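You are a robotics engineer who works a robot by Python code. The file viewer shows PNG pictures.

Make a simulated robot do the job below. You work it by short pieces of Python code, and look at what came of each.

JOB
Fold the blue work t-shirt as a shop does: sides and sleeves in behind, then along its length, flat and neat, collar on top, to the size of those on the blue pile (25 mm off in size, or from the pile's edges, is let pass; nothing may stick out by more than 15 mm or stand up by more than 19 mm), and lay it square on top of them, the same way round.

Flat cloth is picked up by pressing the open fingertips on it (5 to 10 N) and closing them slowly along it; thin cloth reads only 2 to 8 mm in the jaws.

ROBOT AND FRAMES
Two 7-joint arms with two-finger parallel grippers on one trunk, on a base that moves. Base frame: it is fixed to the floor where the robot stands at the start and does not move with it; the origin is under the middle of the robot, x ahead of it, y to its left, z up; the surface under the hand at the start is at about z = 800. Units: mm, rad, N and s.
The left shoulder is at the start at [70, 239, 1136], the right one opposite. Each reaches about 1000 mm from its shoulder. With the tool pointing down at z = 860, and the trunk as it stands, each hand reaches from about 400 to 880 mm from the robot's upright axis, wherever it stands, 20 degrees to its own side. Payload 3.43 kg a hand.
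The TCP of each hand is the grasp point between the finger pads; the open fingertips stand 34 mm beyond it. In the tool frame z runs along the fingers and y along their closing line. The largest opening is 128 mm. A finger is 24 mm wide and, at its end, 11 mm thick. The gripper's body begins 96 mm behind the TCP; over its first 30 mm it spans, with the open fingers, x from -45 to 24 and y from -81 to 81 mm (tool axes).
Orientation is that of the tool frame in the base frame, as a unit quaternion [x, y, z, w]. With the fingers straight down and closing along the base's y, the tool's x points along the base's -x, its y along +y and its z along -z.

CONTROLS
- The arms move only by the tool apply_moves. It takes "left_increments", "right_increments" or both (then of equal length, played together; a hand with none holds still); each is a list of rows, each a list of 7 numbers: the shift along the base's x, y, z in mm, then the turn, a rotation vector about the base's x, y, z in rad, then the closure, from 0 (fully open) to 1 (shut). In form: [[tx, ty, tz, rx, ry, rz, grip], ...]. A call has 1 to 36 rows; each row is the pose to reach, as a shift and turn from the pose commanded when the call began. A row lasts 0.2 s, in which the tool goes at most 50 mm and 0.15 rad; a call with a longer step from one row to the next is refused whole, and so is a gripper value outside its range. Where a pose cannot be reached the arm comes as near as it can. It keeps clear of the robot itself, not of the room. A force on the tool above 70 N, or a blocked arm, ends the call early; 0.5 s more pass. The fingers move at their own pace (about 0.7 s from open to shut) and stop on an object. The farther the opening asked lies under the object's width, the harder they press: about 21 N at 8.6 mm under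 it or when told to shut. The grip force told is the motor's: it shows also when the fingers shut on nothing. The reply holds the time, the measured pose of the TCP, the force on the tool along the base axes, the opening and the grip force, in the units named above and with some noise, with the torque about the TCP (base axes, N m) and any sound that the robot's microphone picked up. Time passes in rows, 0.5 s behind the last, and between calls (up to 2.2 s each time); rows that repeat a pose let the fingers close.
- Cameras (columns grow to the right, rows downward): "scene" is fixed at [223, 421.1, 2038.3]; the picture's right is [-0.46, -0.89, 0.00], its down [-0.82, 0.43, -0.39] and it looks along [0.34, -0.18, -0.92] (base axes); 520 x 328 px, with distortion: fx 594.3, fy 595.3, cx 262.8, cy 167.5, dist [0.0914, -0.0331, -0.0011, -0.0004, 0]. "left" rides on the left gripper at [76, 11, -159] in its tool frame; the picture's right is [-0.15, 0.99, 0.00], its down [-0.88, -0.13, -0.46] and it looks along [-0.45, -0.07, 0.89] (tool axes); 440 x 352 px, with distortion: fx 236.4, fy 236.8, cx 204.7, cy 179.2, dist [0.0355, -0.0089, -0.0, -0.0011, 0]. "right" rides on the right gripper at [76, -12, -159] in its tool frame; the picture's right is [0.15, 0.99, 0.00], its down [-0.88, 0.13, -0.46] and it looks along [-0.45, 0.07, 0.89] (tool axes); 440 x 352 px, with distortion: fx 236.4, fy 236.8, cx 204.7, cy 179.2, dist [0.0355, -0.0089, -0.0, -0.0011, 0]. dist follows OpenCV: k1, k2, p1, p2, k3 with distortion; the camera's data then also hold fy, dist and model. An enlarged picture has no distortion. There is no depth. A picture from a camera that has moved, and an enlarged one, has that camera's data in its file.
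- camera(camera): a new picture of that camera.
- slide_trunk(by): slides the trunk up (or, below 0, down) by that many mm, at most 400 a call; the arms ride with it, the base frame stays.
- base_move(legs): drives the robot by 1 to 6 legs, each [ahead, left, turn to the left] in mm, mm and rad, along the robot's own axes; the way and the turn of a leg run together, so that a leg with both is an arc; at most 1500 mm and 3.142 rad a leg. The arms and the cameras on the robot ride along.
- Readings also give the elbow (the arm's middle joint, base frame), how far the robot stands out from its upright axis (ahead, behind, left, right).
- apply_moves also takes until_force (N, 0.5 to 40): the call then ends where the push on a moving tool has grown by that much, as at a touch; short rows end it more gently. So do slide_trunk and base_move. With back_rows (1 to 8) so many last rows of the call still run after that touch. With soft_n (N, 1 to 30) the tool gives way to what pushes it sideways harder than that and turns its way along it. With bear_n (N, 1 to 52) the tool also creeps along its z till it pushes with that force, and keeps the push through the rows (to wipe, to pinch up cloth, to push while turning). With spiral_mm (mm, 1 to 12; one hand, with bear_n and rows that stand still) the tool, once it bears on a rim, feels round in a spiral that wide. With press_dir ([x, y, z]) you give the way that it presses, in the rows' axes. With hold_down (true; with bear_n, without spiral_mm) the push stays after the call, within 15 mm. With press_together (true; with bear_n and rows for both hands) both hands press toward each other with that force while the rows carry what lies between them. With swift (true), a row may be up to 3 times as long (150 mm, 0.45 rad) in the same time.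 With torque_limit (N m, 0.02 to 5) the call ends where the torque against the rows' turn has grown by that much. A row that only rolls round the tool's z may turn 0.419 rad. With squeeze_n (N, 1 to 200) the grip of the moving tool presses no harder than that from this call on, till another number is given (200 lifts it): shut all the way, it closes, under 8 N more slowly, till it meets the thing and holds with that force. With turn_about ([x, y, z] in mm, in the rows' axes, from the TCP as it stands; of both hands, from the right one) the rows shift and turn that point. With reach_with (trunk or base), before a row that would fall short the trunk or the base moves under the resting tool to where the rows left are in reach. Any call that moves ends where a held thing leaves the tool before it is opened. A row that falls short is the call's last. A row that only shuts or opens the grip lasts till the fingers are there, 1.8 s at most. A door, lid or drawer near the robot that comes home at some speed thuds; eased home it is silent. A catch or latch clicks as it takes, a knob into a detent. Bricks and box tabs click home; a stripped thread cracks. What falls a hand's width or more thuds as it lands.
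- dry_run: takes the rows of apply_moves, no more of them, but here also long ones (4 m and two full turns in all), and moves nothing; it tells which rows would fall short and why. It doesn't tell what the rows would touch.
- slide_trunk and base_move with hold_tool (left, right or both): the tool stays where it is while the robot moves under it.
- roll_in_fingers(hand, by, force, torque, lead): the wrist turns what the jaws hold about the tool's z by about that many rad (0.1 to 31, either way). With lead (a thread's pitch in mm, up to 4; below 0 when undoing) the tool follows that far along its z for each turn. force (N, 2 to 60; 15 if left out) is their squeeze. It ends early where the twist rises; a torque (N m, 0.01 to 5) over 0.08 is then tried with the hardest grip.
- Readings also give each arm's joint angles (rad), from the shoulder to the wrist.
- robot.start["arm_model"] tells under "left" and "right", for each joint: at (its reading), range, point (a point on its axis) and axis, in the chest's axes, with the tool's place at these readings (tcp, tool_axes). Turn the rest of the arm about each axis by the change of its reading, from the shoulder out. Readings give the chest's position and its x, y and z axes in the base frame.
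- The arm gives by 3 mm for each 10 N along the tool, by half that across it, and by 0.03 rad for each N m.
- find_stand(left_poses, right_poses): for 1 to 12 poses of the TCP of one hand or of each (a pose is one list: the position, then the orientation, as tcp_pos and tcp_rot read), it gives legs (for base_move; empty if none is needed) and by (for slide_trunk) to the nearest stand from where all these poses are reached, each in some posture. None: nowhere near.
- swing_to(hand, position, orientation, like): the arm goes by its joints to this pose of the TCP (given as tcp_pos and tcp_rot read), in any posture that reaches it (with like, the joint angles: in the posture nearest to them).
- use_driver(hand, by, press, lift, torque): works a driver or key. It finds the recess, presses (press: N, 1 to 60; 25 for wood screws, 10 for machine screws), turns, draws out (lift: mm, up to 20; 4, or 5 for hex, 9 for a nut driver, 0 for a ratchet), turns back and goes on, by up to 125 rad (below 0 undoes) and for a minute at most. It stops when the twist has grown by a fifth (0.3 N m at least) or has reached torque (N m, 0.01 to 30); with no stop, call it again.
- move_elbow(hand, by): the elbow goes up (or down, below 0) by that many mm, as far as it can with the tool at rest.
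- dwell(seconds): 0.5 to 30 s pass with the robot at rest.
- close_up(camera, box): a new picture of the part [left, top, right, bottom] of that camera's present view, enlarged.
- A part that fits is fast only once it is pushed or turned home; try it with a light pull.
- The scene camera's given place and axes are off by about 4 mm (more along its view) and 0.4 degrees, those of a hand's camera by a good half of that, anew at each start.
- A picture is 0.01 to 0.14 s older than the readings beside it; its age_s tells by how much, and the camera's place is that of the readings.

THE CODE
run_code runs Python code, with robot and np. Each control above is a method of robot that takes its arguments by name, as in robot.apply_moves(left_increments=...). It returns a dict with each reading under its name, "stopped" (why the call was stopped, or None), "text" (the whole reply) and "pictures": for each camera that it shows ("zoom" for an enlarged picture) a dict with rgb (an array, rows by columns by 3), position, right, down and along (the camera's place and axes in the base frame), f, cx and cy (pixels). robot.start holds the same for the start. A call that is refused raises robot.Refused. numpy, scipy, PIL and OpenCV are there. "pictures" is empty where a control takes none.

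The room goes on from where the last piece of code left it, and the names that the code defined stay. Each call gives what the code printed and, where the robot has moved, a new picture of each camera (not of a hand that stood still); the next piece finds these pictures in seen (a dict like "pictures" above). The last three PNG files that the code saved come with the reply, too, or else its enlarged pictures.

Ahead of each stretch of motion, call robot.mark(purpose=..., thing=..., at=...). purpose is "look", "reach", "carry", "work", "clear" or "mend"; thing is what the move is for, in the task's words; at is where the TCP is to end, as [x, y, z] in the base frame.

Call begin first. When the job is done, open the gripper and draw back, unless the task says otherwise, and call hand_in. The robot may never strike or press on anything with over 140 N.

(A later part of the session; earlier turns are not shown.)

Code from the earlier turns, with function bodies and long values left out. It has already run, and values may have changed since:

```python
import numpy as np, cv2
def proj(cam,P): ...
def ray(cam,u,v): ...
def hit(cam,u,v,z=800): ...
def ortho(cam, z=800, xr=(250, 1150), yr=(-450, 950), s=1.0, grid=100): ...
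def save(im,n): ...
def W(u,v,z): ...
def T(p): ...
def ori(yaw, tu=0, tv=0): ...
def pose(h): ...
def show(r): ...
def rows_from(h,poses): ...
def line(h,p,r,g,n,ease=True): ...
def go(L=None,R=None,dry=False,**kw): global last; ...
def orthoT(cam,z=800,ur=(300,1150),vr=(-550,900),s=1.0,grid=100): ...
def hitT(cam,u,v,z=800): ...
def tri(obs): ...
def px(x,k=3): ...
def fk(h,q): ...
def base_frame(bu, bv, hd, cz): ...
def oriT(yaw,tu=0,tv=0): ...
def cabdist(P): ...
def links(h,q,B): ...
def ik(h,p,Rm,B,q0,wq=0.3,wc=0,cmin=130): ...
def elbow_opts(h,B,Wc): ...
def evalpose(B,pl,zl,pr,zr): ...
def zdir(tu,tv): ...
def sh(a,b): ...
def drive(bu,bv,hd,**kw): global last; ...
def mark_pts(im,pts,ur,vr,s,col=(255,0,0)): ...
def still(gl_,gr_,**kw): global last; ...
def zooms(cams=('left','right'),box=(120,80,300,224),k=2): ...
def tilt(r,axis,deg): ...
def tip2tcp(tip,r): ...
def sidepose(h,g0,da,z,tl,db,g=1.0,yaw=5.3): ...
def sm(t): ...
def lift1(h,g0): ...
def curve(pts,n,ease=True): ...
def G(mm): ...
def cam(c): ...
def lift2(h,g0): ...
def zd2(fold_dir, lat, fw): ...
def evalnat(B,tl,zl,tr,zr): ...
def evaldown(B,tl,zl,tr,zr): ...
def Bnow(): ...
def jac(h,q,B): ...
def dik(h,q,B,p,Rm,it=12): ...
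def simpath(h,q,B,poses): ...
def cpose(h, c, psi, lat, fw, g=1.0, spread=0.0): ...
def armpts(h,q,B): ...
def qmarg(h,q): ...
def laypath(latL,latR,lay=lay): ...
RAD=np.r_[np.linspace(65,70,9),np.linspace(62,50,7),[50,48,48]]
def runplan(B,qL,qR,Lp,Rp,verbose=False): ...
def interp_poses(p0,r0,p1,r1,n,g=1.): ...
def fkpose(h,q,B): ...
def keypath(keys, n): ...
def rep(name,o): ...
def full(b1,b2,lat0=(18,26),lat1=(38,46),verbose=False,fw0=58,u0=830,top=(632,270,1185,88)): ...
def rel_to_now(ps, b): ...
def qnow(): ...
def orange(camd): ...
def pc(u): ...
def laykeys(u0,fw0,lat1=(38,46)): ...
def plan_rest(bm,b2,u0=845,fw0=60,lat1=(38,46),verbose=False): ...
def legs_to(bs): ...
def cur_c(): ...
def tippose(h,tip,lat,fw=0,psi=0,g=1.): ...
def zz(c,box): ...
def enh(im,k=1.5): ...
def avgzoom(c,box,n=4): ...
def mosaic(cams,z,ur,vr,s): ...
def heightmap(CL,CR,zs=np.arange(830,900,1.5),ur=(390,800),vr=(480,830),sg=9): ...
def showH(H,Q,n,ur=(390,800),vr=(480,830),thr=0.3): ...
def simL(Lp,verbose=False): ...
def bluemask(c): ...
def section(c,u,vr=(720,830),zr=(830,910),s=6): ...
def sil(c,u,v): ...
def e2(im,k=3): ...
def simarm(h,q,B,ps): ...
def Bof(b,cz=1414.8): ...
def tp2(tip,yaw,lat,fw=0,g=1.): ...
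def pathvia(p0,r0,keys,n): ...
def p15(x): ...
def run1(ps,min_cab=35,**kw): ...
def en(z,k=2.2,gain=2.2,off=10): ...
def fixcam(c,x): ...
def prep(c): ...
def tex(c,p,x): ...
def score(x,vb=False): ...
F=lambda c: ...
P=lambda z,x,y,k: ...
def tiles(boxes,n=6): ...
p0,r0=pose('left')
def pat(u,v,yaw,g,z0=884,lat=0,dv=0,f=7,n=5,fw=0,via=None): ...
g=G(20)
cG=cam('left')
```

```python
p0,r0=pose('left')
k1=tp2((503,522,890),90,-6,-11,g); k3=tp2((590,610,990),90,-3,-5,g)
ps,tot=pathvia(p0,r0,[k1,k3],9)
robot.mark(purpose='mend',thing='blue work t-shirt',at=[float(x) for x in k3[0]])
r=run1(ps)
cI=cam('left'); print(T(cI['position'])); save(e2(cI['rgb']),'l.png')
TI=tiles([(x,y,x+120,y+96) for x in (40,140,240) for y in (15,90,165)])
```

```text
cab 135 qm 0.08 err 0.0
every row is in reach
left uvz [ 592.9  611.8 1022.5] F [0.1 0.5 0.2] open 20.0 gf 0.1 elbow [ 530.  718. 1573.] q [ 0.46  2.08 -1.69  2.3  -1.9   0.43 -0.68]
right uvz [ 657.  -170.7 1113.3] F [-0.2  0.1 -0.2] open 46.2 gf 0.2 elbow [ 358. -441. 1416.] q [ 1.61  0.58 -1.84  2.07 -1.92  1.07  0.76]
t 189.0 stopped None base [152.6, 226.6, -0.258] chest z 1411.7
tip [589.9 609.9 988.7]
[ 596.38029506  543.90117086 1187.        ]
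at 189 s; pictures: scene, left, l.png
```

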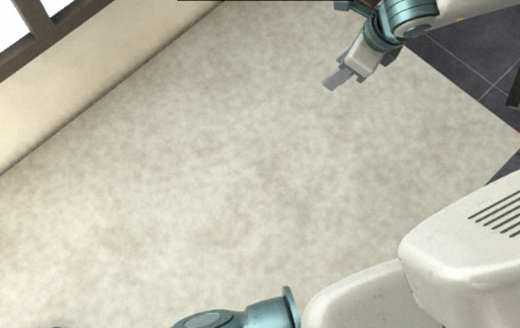

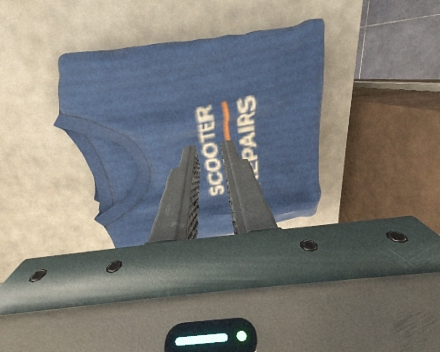

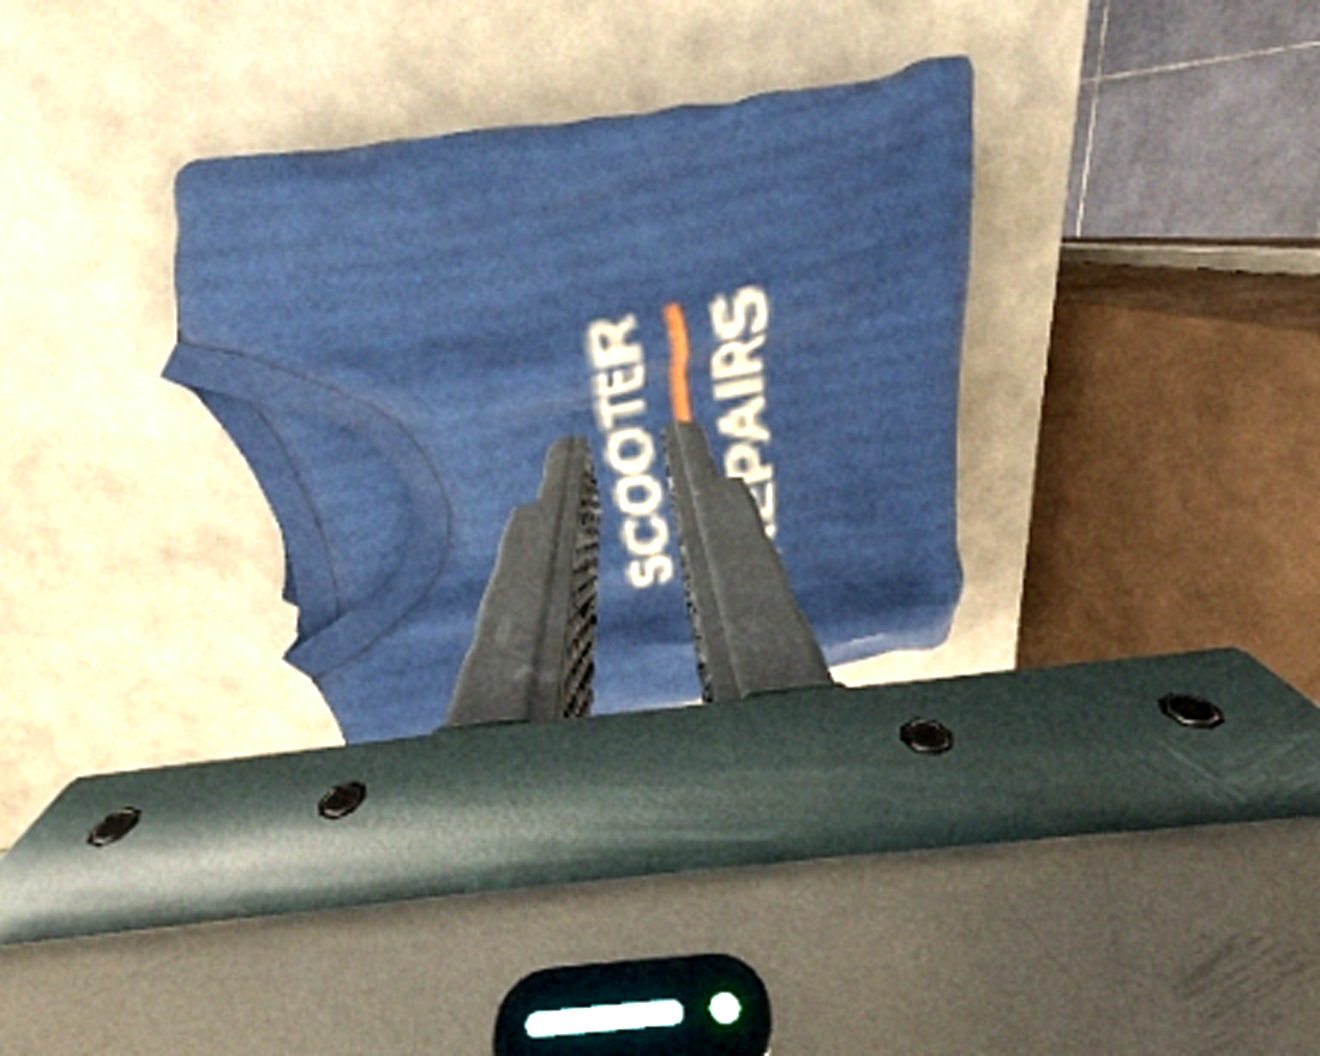

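```python
p0,r0=pose('left')
k3=tp2((630,690,970),90,0,0,g)
ps=interp_poses(p0,r0,k3[0],k3[1],5,g)
robot.mark(purpose='mend',thing='blue work t-shirt',at=[float(x) for x in k3[0]])
r=run1(ps)
cJ=cam('left'); print(T(cJ['position'])); save(e2(cJ['rgb']),'l.png')
TJ=tiles([(x,y,x+120,y+96) for x in (60,160,260) for y in (0,70,140)])
H,Q,sc=heightmap(TI,TJ,sg=7); showH(H,Q,'h.png',thr=0.3)
def oview(c,z,n,ur=(380,830),vr=(450,850)):
    z8=F(c); z8['rgb']=np.clip((c['rgb'].astype(np.float32)-20)*1.7,0,255).astype(np.uint8); save(orthoT(z8,z,ur,vr,2.5,50),n)
oview(cJ,862,'o.png')
```

```text
cab 146 qm 0.25 err 0.0
every row is in reach
left uvz [ 629.2  689.5 1004.2] F [0.8 0.2 0.8] open 20.0 gf 0.1 elbow [ 542.  716. 1569.] q [ 0.41  2.06 -1.73  2.1  -1.8   0.27 -0.86]
right uvz [ 656.9 -170.8 1113.3] F [-0.2  0.1 -0.2] open 46.2 gf 0.1 elbow [ 358. -441. 1416.] q [ 1.61  0.58 -1.84  2.07 -1.92  1.07  0.76]
t 190.6 stopped None base [152.6, 226.6, -0.258] chest z 1411.7
tip [629.2 689.4 970.2]
[ 618.04747706  613.40320842 1164.5       ]
at 191 s; pictures: scene, left, l.png, h.png, o.png
```

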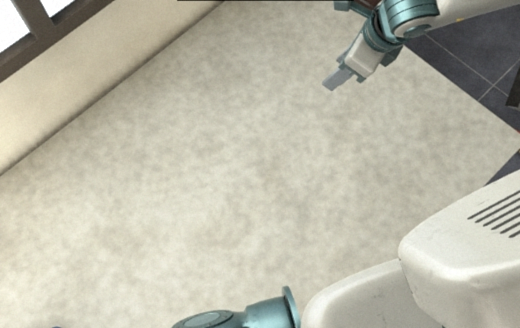

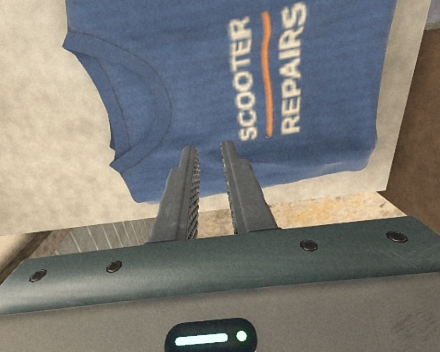

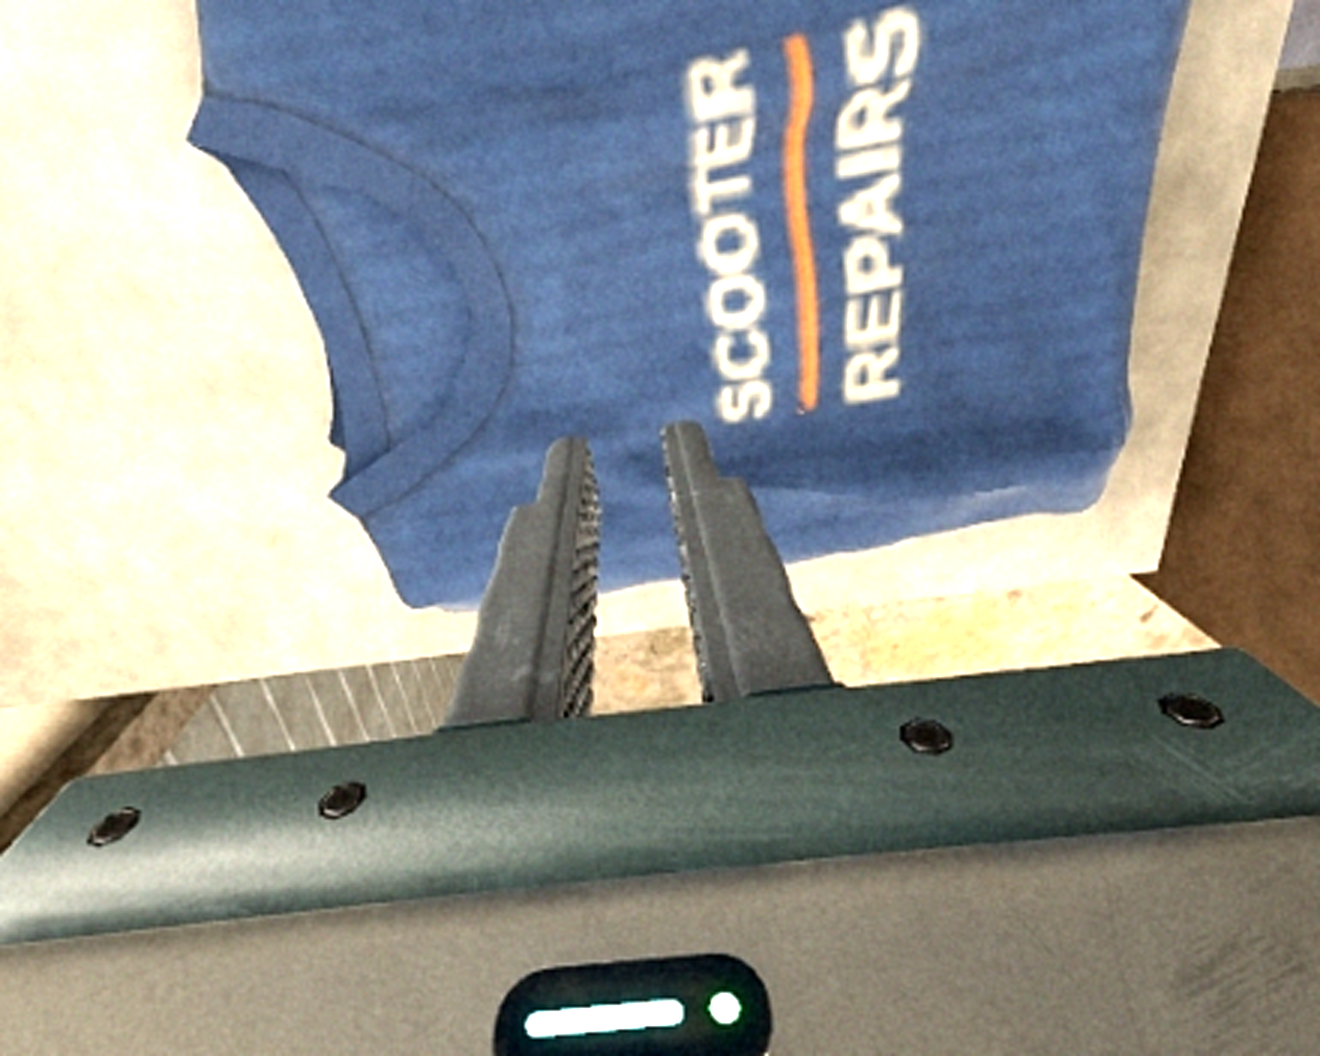

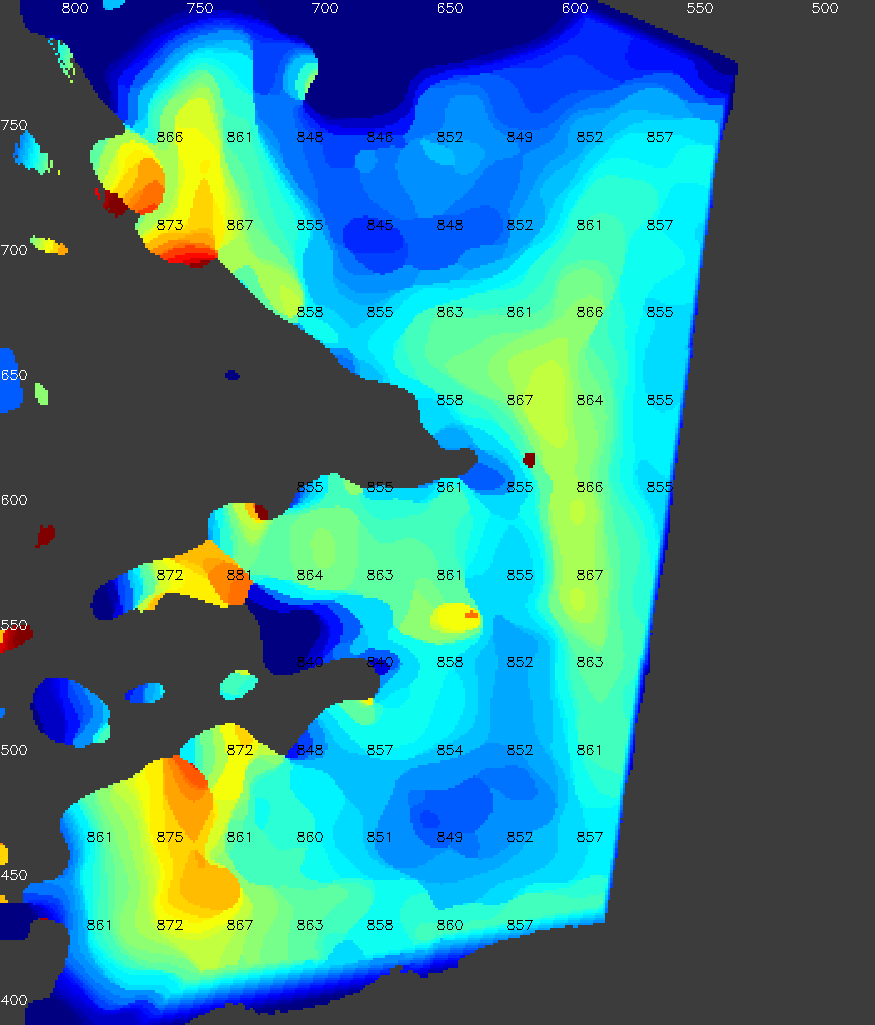

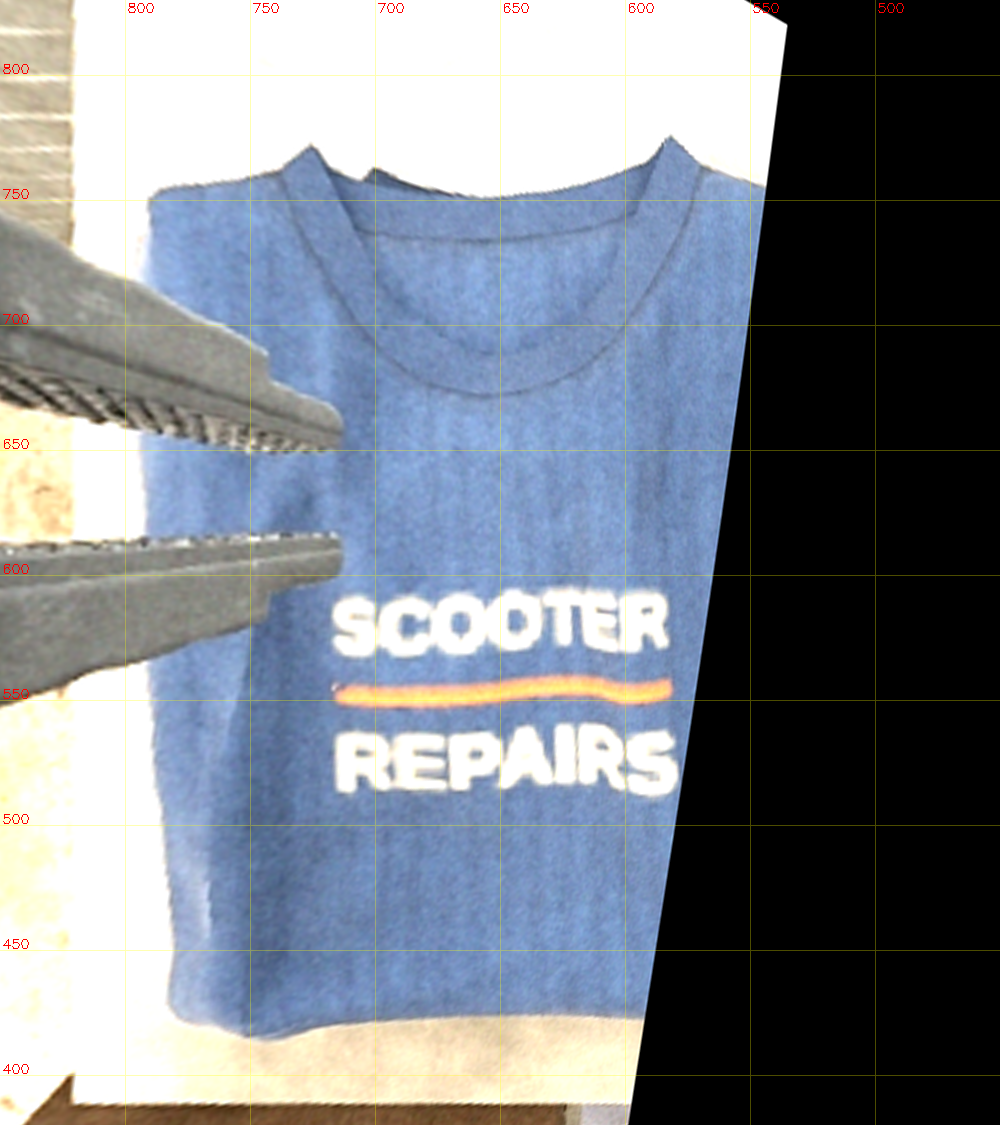

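```python
g=G(45)
p0,r0=pose('left')
for yaw,lat,fw in [(90,0,0),(90,5,0),(90,0,-4),(90,8,-3)]:
    k=tp2((478,756,888),yaw,lat,fw,g); k2=tp2((478,759,845),yaw,lat,fw,g)
    ps=interp_poses(p0,r0,k[0],k[1],8,g)+interp_poses(k[0],k[1],k2[0],k2[1],3,g)
    o,q=simarm('left',qnow()[0],Bnow(),ps); print(yaw,lat,fw,'cab %.0f qm %.2f err %.1f'%(o[:,0].min(),o[:,1].min(),o[:,2].max()),np.round(q,2),end=' ')
    go(ps,dry=True)
```

```text
90 0 0 cab 85 qm 0.03 err 25.5 [ 0.91  1.92 -2.54  1.89 -2.83  0.1  -0.05] every row is in reach
90 5 0 cab 73 qm 0.03 err 25.2 [ 0.94  1.92 -2.54  1.94 -2.83  0.25 -0.04] every row is in reach
90 0 -4 cab 112 qm 0.03 err 11.9 [ 0.87  1.87 -2.54  1.86 -2.83  0.08 -0.  ] every row is in reach
90 8 -3 cab 90 qm 0.03 err 15.2 [ 0.92  1.87 -2.54  1.96 -2.83  0.33  0.01] every row is in reach
at 191 s; pictures: scene
```

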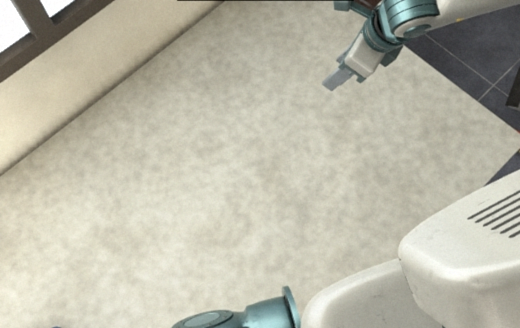

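```python
for yaw,lat,fw in [(90,0,-9),(90,8,-8),(90,15,-6),(90,20,-5),(90,-12,0),(90,-20,0),(180,0,-10),(180,10,-10),(180,-10,0),(180,0,10)]:
    k=tp2((478,756,888),yaw,lat,fw,g); k2=tp2((478,759,845),yaw,lat,fw,g)
    ps=interp_poses(p0,r0,k[0],k[1],8 if yaw<120 else 16,g)+interp_poses(k[0],k[1],k2[0],k2[1],3,g)
    o,q=simarm('left',qnow()[0],Bnow(),ps); print(yaw,lat,fw,'cab %.0f qm %.2f err %.1f'%(o[:,0].min(),o[:,1].min(),o[:,2].max()),np.round(q,2))
print(qnow()[0]); print([j['range'] for j in robot.start['arm_model']['left']['joints']] if 'joints' in robot.start['arm_model']['left'] else robot.start['arm_model']['left'])
```

```text
90 0 -9 cab 147 qm 0.04 err 0.0 [ 0.86  1.83 -2.53  1.83 -2.1   0.08 -0.7 ]
90 8 -8 cab 123 qm 0.03 err 0.2 [ 0.9   1.83 -2.54  1.93 -2.72  0.32 -0.08]
90 15 -6 cab 115 qm 0.03 err 6.5 [ 0.9   1.79 -2.54  2.01 -2.83  0.52  0.08]
90 20 -5 cab 120 qm 0.03 err 12.7 [ 0.9   1.76 -2.54  2.05 -2.83  0.67  0.12]
90 -12 0 cab 154 qm 0.44 err 0.1 [ 0.04  1.63 -2.11  1.68 -1.82 -0.61 -0.86]
90 -20 0 cab -48 qm 0.03 err 0.2 [ 1.62  2.41 -2.53  1.54 -1.11  0.8  -2.22]
180 0 -10 cab 118 qm 0.03 err 0.2 [ 0.9   1.84 -2.54  1.82 -1.84  0.12  0.61]
180 10 -10 cab 64 qm 0.03 err 0.2 [ 0.94  1.83 -2.54  1.94 -2.56  0.39  1.34]
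180 -10 0 cab -49 qm 0.03 err 0.2 [ 1.54  2.41 -2.53  1.72 -1.46  0.63 -0.3 ]
180 0 10 cab -102 qm 0.03 err 7.1 [ 1.55  2.54 -2.54  1.87 -1.98  0.49  0.09]
[ 0.407  2.061 -1.73   2.098 -1.801  0.271 -0.859]
{'at': [2.40716, 1.13115, -2.11499, 1.81479, -1.19817, 1.71461, -2.52497], 'range': [[-1.15192, 2.96706], [-0.40143, 2.56563], [-2.56563, 2.56563], [0.03491, 2.51327], [-2.86234, 2.86234], [-2.00713, 2.00713], [-3.00197, 3.00197]], 'point': [[66.1, 161.5, 0.8], [66.1, 237.7, 1.0], [102.6, 353.9, 41.9], [217.3, 613.2, 144.8], [320.3, 577.4, 172.5], [505.0, 446.4, 206.0], [505.3, 446.5, 151.0]], 'axis': [[0.0, -1.0, -0.0015], [-0.7445, -0.001, 0.6677], [-0.2842, -0.9044, -0.3183], [0.3242, 0.2218, -0.9196], [-0.8069, 0.5722, -0.1465], [0.5779, 0.8161, 0.0046], [-0.0052, -0.002, 1.0]], 'slides': [False, False, False, False, False, False, False], 'tcp': [506.2, 446.9, -30.0], 'tool_axes': [[-1.0, -0.0004, -0.0052], [-0.0004, 1.0, 0.002], [0.0052, 0.002, -1.0]]}
at 191 s; pictures: none, as the robot has not moved
```

```python
g=G(40)
k3=tp2((545,752,915),90,5,-8,g)
ps=interp_poses(p0,r0,k3[0],k3[1],5,g)
robot.mark(purpose='mend',thing='blue work t-shirt',at=[float(x) for x in k3[0]])
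r=run1(ps)
cK=cam('left'); print(T(cK['position'])); save(e2(cK['rgb']),'l.png')
TK=tiles([(x,y,x+130,y+104) for x in (0,110,220,310) for y in (30,120)])
H,Q,sc=heightmap(TK,TJ,sg=7); showH(H,Q,'h.png',thr=0.3)
A,P_,_=armpts('left',qnow()[0],Bnow()); print((cabdist(A)-RAD).min())
```

```text
cab 154 qm 0.44 err 0.0
every row is in reach
left uvz [550.2 749.3 948.5] F [1.3 0.3 0.4] open 40.0 gf 0.1 elbow [ 558.  727. 1521.] q [ 0.44  1.94 -1.97  1.98 -1.99  0.25 -0.74]
right uvz [ 656.8 -170.7 1113.4] F [-0.  -0.1 -0.1] open 46.2 gf 0.0 elbow [ 358. -441. 1416.] q [ 1.61  0.58 -1.84  2.07 -1.92  1.07  0.76]
t 192.2 stopped None base [152.6, 226.6, -0.258] chest z 1411.7
tip [545.5 752.2 915. ]
[ 560.30976966  659.1845053  1101.5       ]
156.15067000027165
at 192 s; pictures: scene, left, l.png, h.png
```

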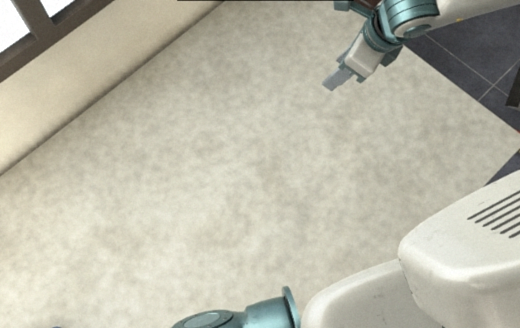

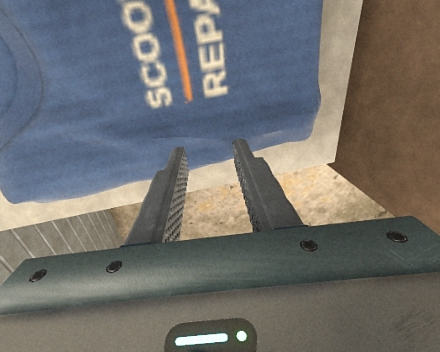

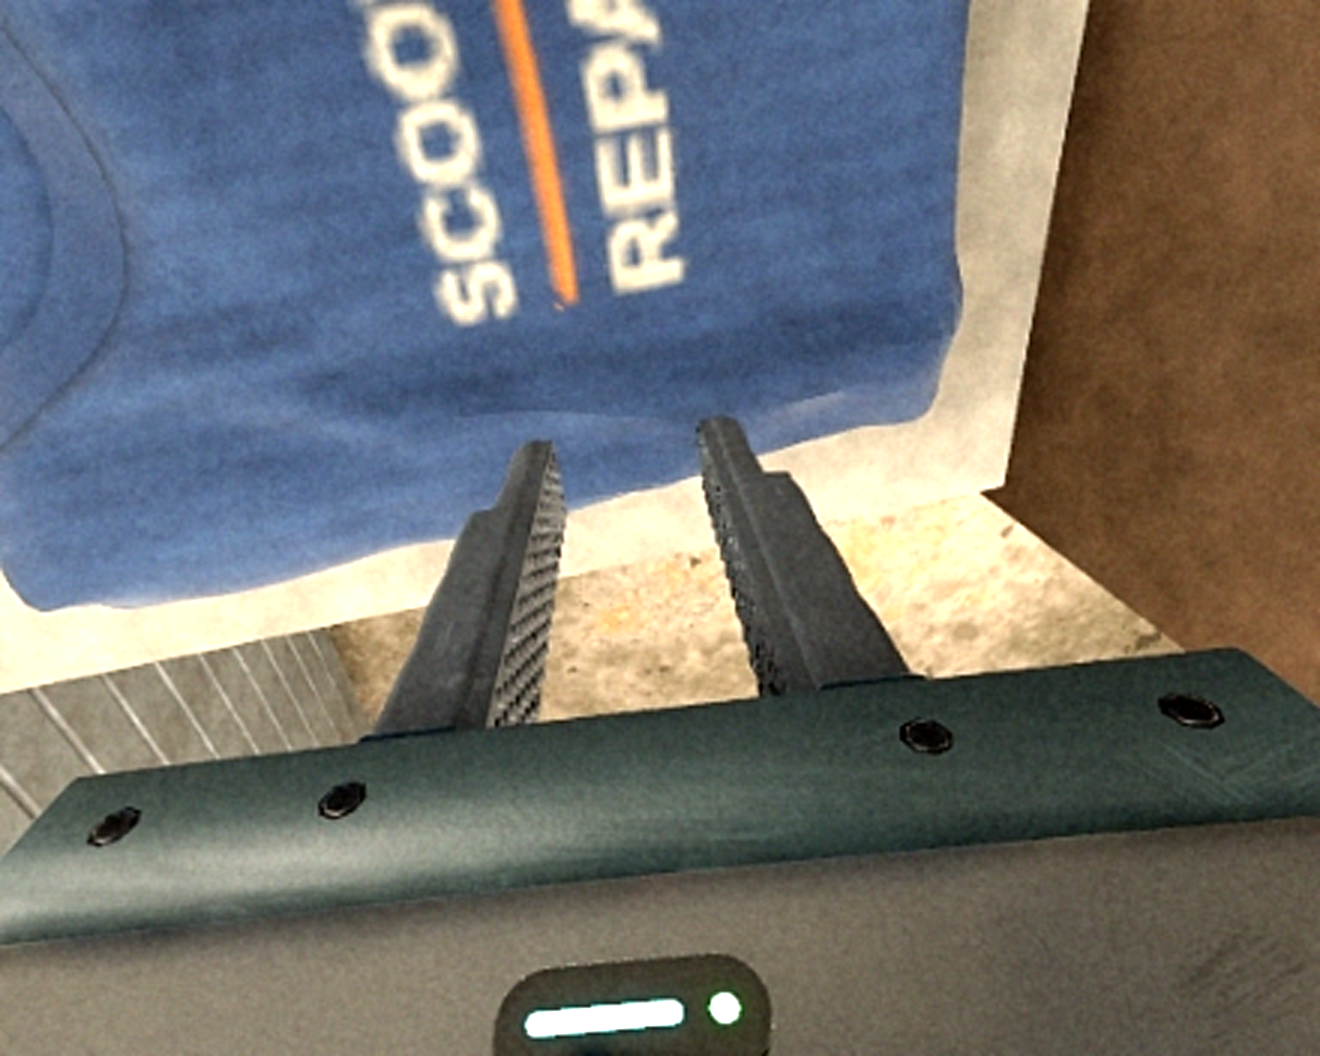

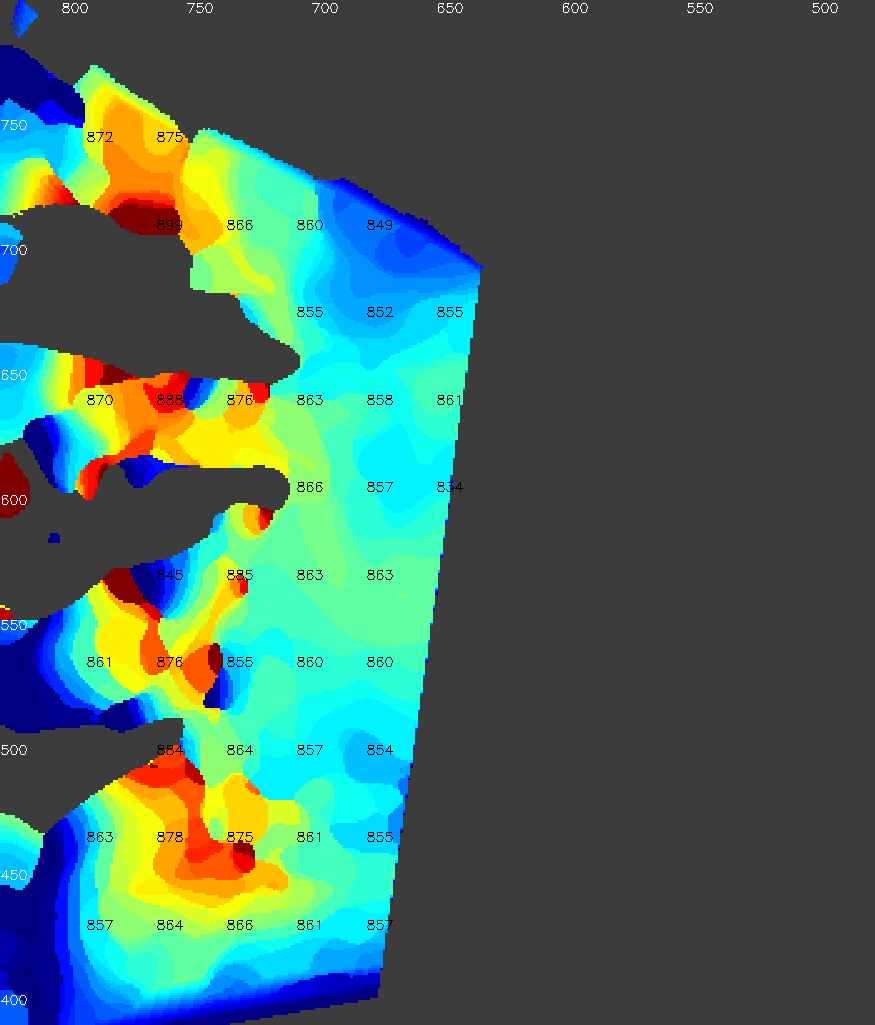

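```python
r=pat(480,755,90,g,890,5,3,n=4,fw=-8)
cG=cam('left'); save(e2(cG['rgb']),'l.png')
A,P_,_=armpts('left',qnow()[0],Bnow()); print((cabdist(A)-RAD).min())
```

```text
every row is in reach
cab 129 qm 0.21 err 0.0
every row is in reach
left uvz [484.9 752.  923.5] F [ 1.6  0.4 -0.8] open 40.0 gf 0.1 elbow [ 506.  750. 1496.] q [ 0.8   1.97 -2.37  2.   -2.36  0.29 -0.51]
right uvz [ 656.6 -170.5 1113.5] F [-0.3  0.1  0.1] open 46.2 gf 0.0 elbow [ 358. -441. 1416.] q [ 1.61  0.58 -1.84  2.07 -1.92  1.07  0.76]
t 194.2 stopped None base [152.6, 226.6, -0.258] chest z 1411.7
tip [480.2 755.  890. ]
left uvz [484.7 754.3 888.5] F [ 0.5 -0.5  4.3] open 39.8 gf 0.1 elbow [ 511.  755. 1461.] q [ 0.98  1.92 -2.55  1.92 -2.42  0.28 -0.44]
right uvz [ 656.6 -170.4 1113.3] F [-0.  -0.1 -0.2] open 46.2 gf 0.0 elbow [ 359. -440. 1417.] q [ 1.6   0.58 -1.84  2.07 -1.92  1.07  0.76]
t 196.9 stopped stopped in row 11 (left hand): the force on the tool changed by as much as was asked; the commanded pose now lies on the row's line, as far along as the tool got base [152.6, 226.6, -0.258] chest z 1413.0
pat tip [480.1 757.3 854.9]
126.5549785602864
at 197 s; pictures: scene, left, l.png
```

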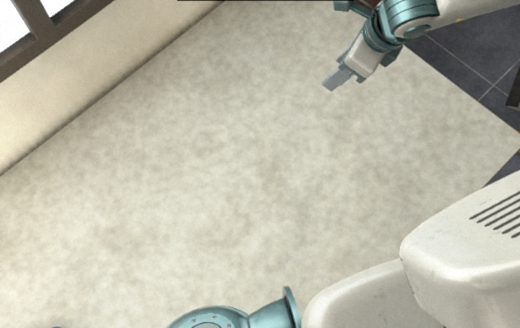

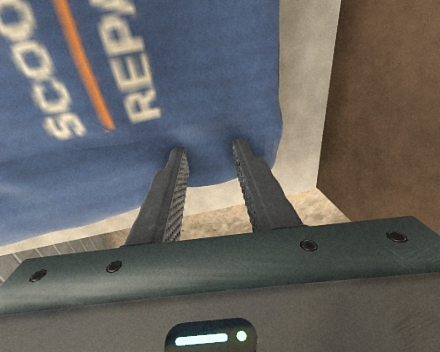

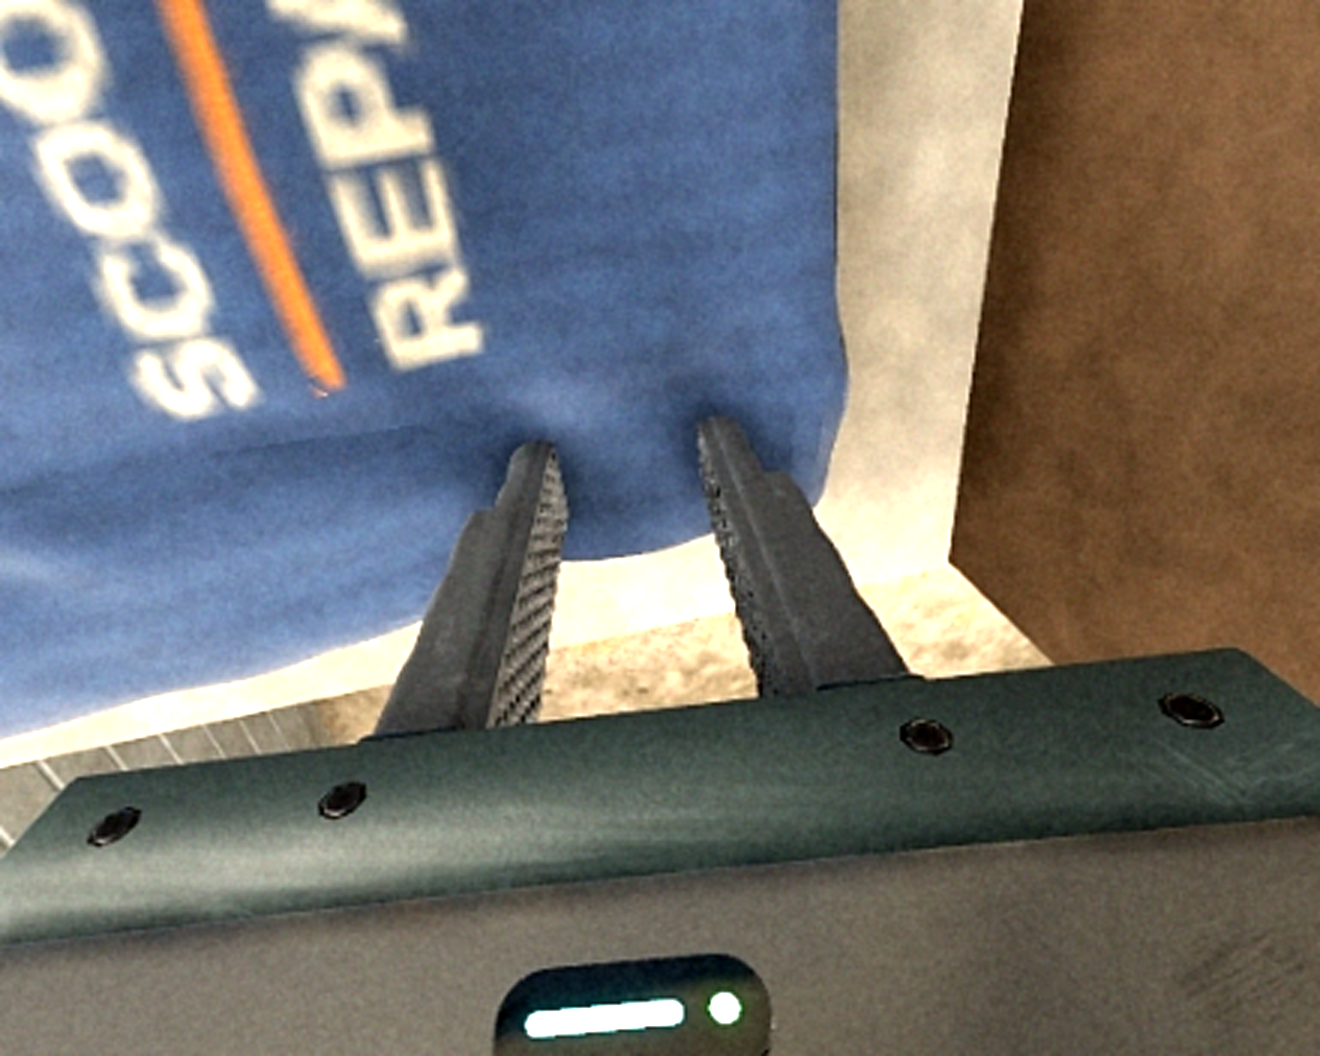

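```python
p0,r0=pose('left')
k1=tp2((482,757,892),90,5,-8,g); k3=tp2((545,752,915),90,5,-8,g)
ps,tot=pathvia(p0,r0,[k1,k3],6)
robot.mark(purpose='mend',thing='blue work t-shirt',at=[float(x) for x in k3[0]])
r=run1(ps)
cL=cam('left'); print(T(cL['position']))
TL=tiles([(x,y,x+130,y+104) for x in (0,110,220,310) for y in (30,120)])
save(np.vstack([e2(cK['rgb'])[200:700],e2(cL['rgb'])[200:700]]),'l.png')
```

```text
cab 129 qm 0.11 err 0.0
every row is in reach
left uvz [550.4 748.8 947.5] F [0.6 0.6 0.1] open 40.0 gf 0.0 elbow [ 563.  725. 1520.] q [ 0.42  1.93 -1.96  1.98 -2.01  0.24 -0.71]
right uvz [ 656.8 -170.6 1113.4] F [-0.3 -0.  -0.3] open 46.2 gf 0.1 elbow [ 358. -441. 1417.] q [ 1.6   0.58 -1.84  2.07 -1.92  1.07  0.76]
t 198.6 stopped None base [152.6, 226.6, -0.256] chest z 1413.0
tip [545.6 751.8 914. ]
[ 560.92862761  658.47245555 1100.5       ]
at 199 s; pictures: scene, left, l.png
```

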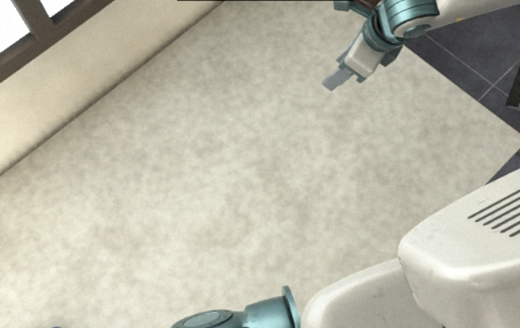

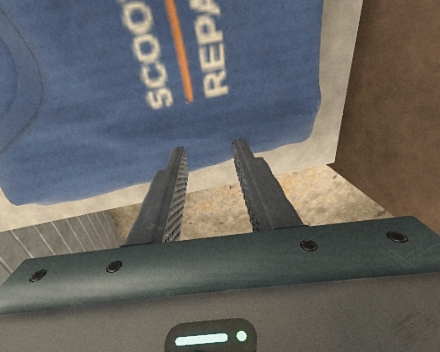

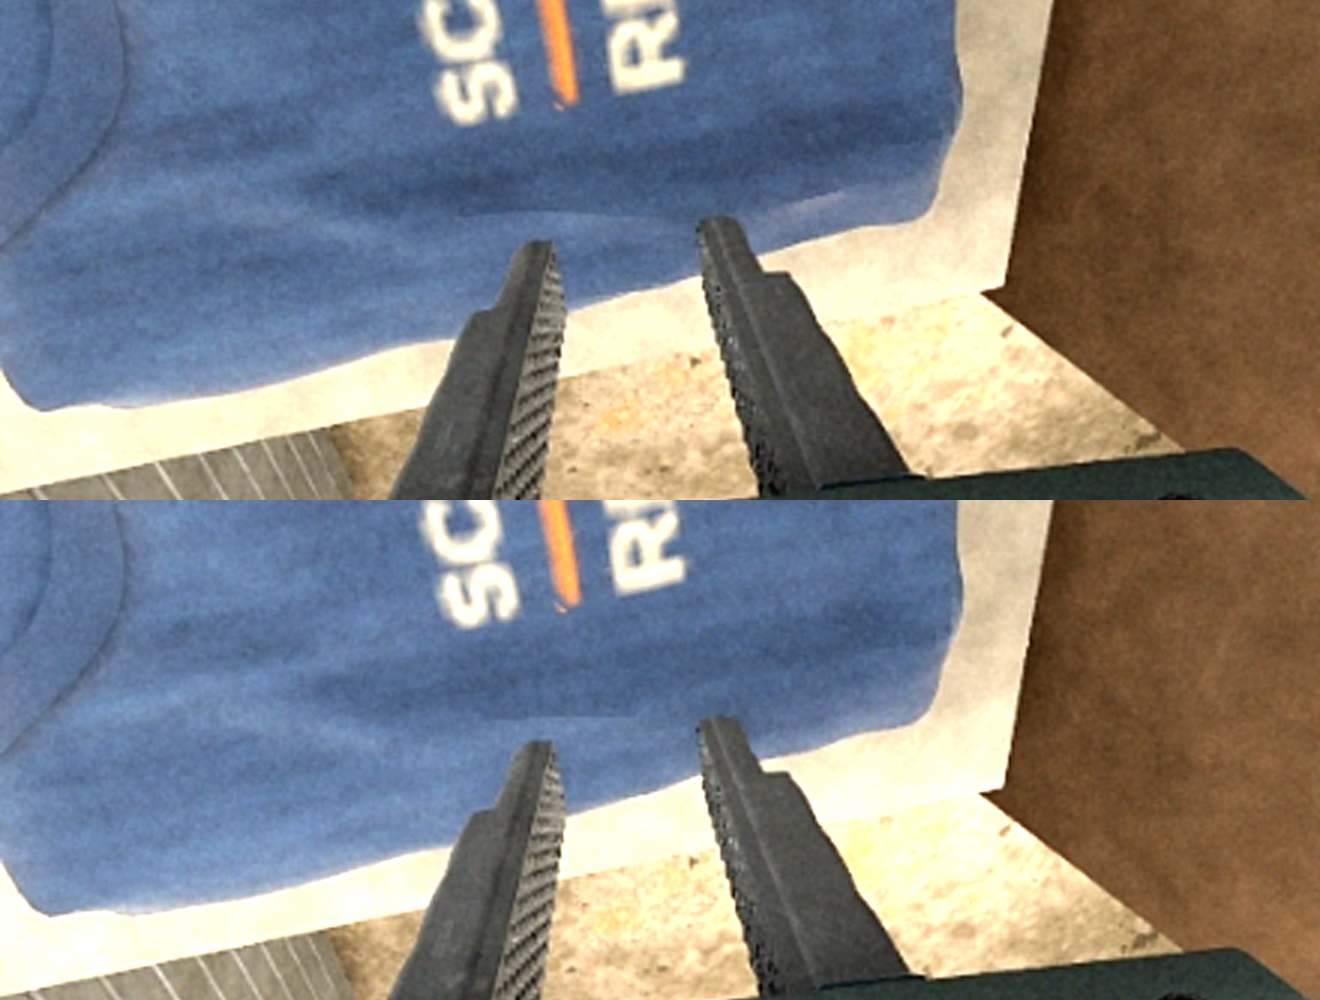

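```python
p0,r0=pose('left')
k3=tp2((625,770,925),90,-6,0,g)
ps=interp_poses(p0,r0,k3[0],k3[1],5,g)
robot.mark(purpose='mend',thing='blue work t-shirt',at=[float(x) for x in k3[0]])
r=run1(ps)
cM=cam('left'); print(T(cM['position'])); save(e2(cM['rgb']),'l.png')
TM=tiles([(x,y,x+130,y+104) for x in (20,120,220,310) for y in (0,90)])
def fingermask(op):
    # mask of own gripper in the full picture
    m=np.zeros((352,440),np.uint8); return m
H,Q,sc=heightmap(TL,TM,sg=6); showH(H,Q,'h.png',thr=0.35)
oview(cM,862,'o.png')
```

```text
cab 115 qm 0.43 err 0.2
every row is in reach
left uvz [624.5 774.3 959.1] F [0.9 0.8 0.5] open 40.0 gf 0.0 elbow [ 497.  750. 1508.] q [ 0.83  2.02 -2.11  1.74 -0.91  0.39 -1.92]
right uvz [ 656.8 -170.7 1113.3] F [-0.4 -0.6 -0.5] open 46.2 gf 0.1 elbow [ 358. -441. 1416.] q [ 1.6   0.58 -1.84  2.07 -1.92  1.07  0.76]
t 200.5 stopped None base [152.6, 226.6, -0.258] chest z 1412.6
tip [624.3 770.8 925.3]
[ 614.1904198   714.34142273 1126.2       ]
at 200 s; pictures: scene, left, l.png, h.png, o.png
```

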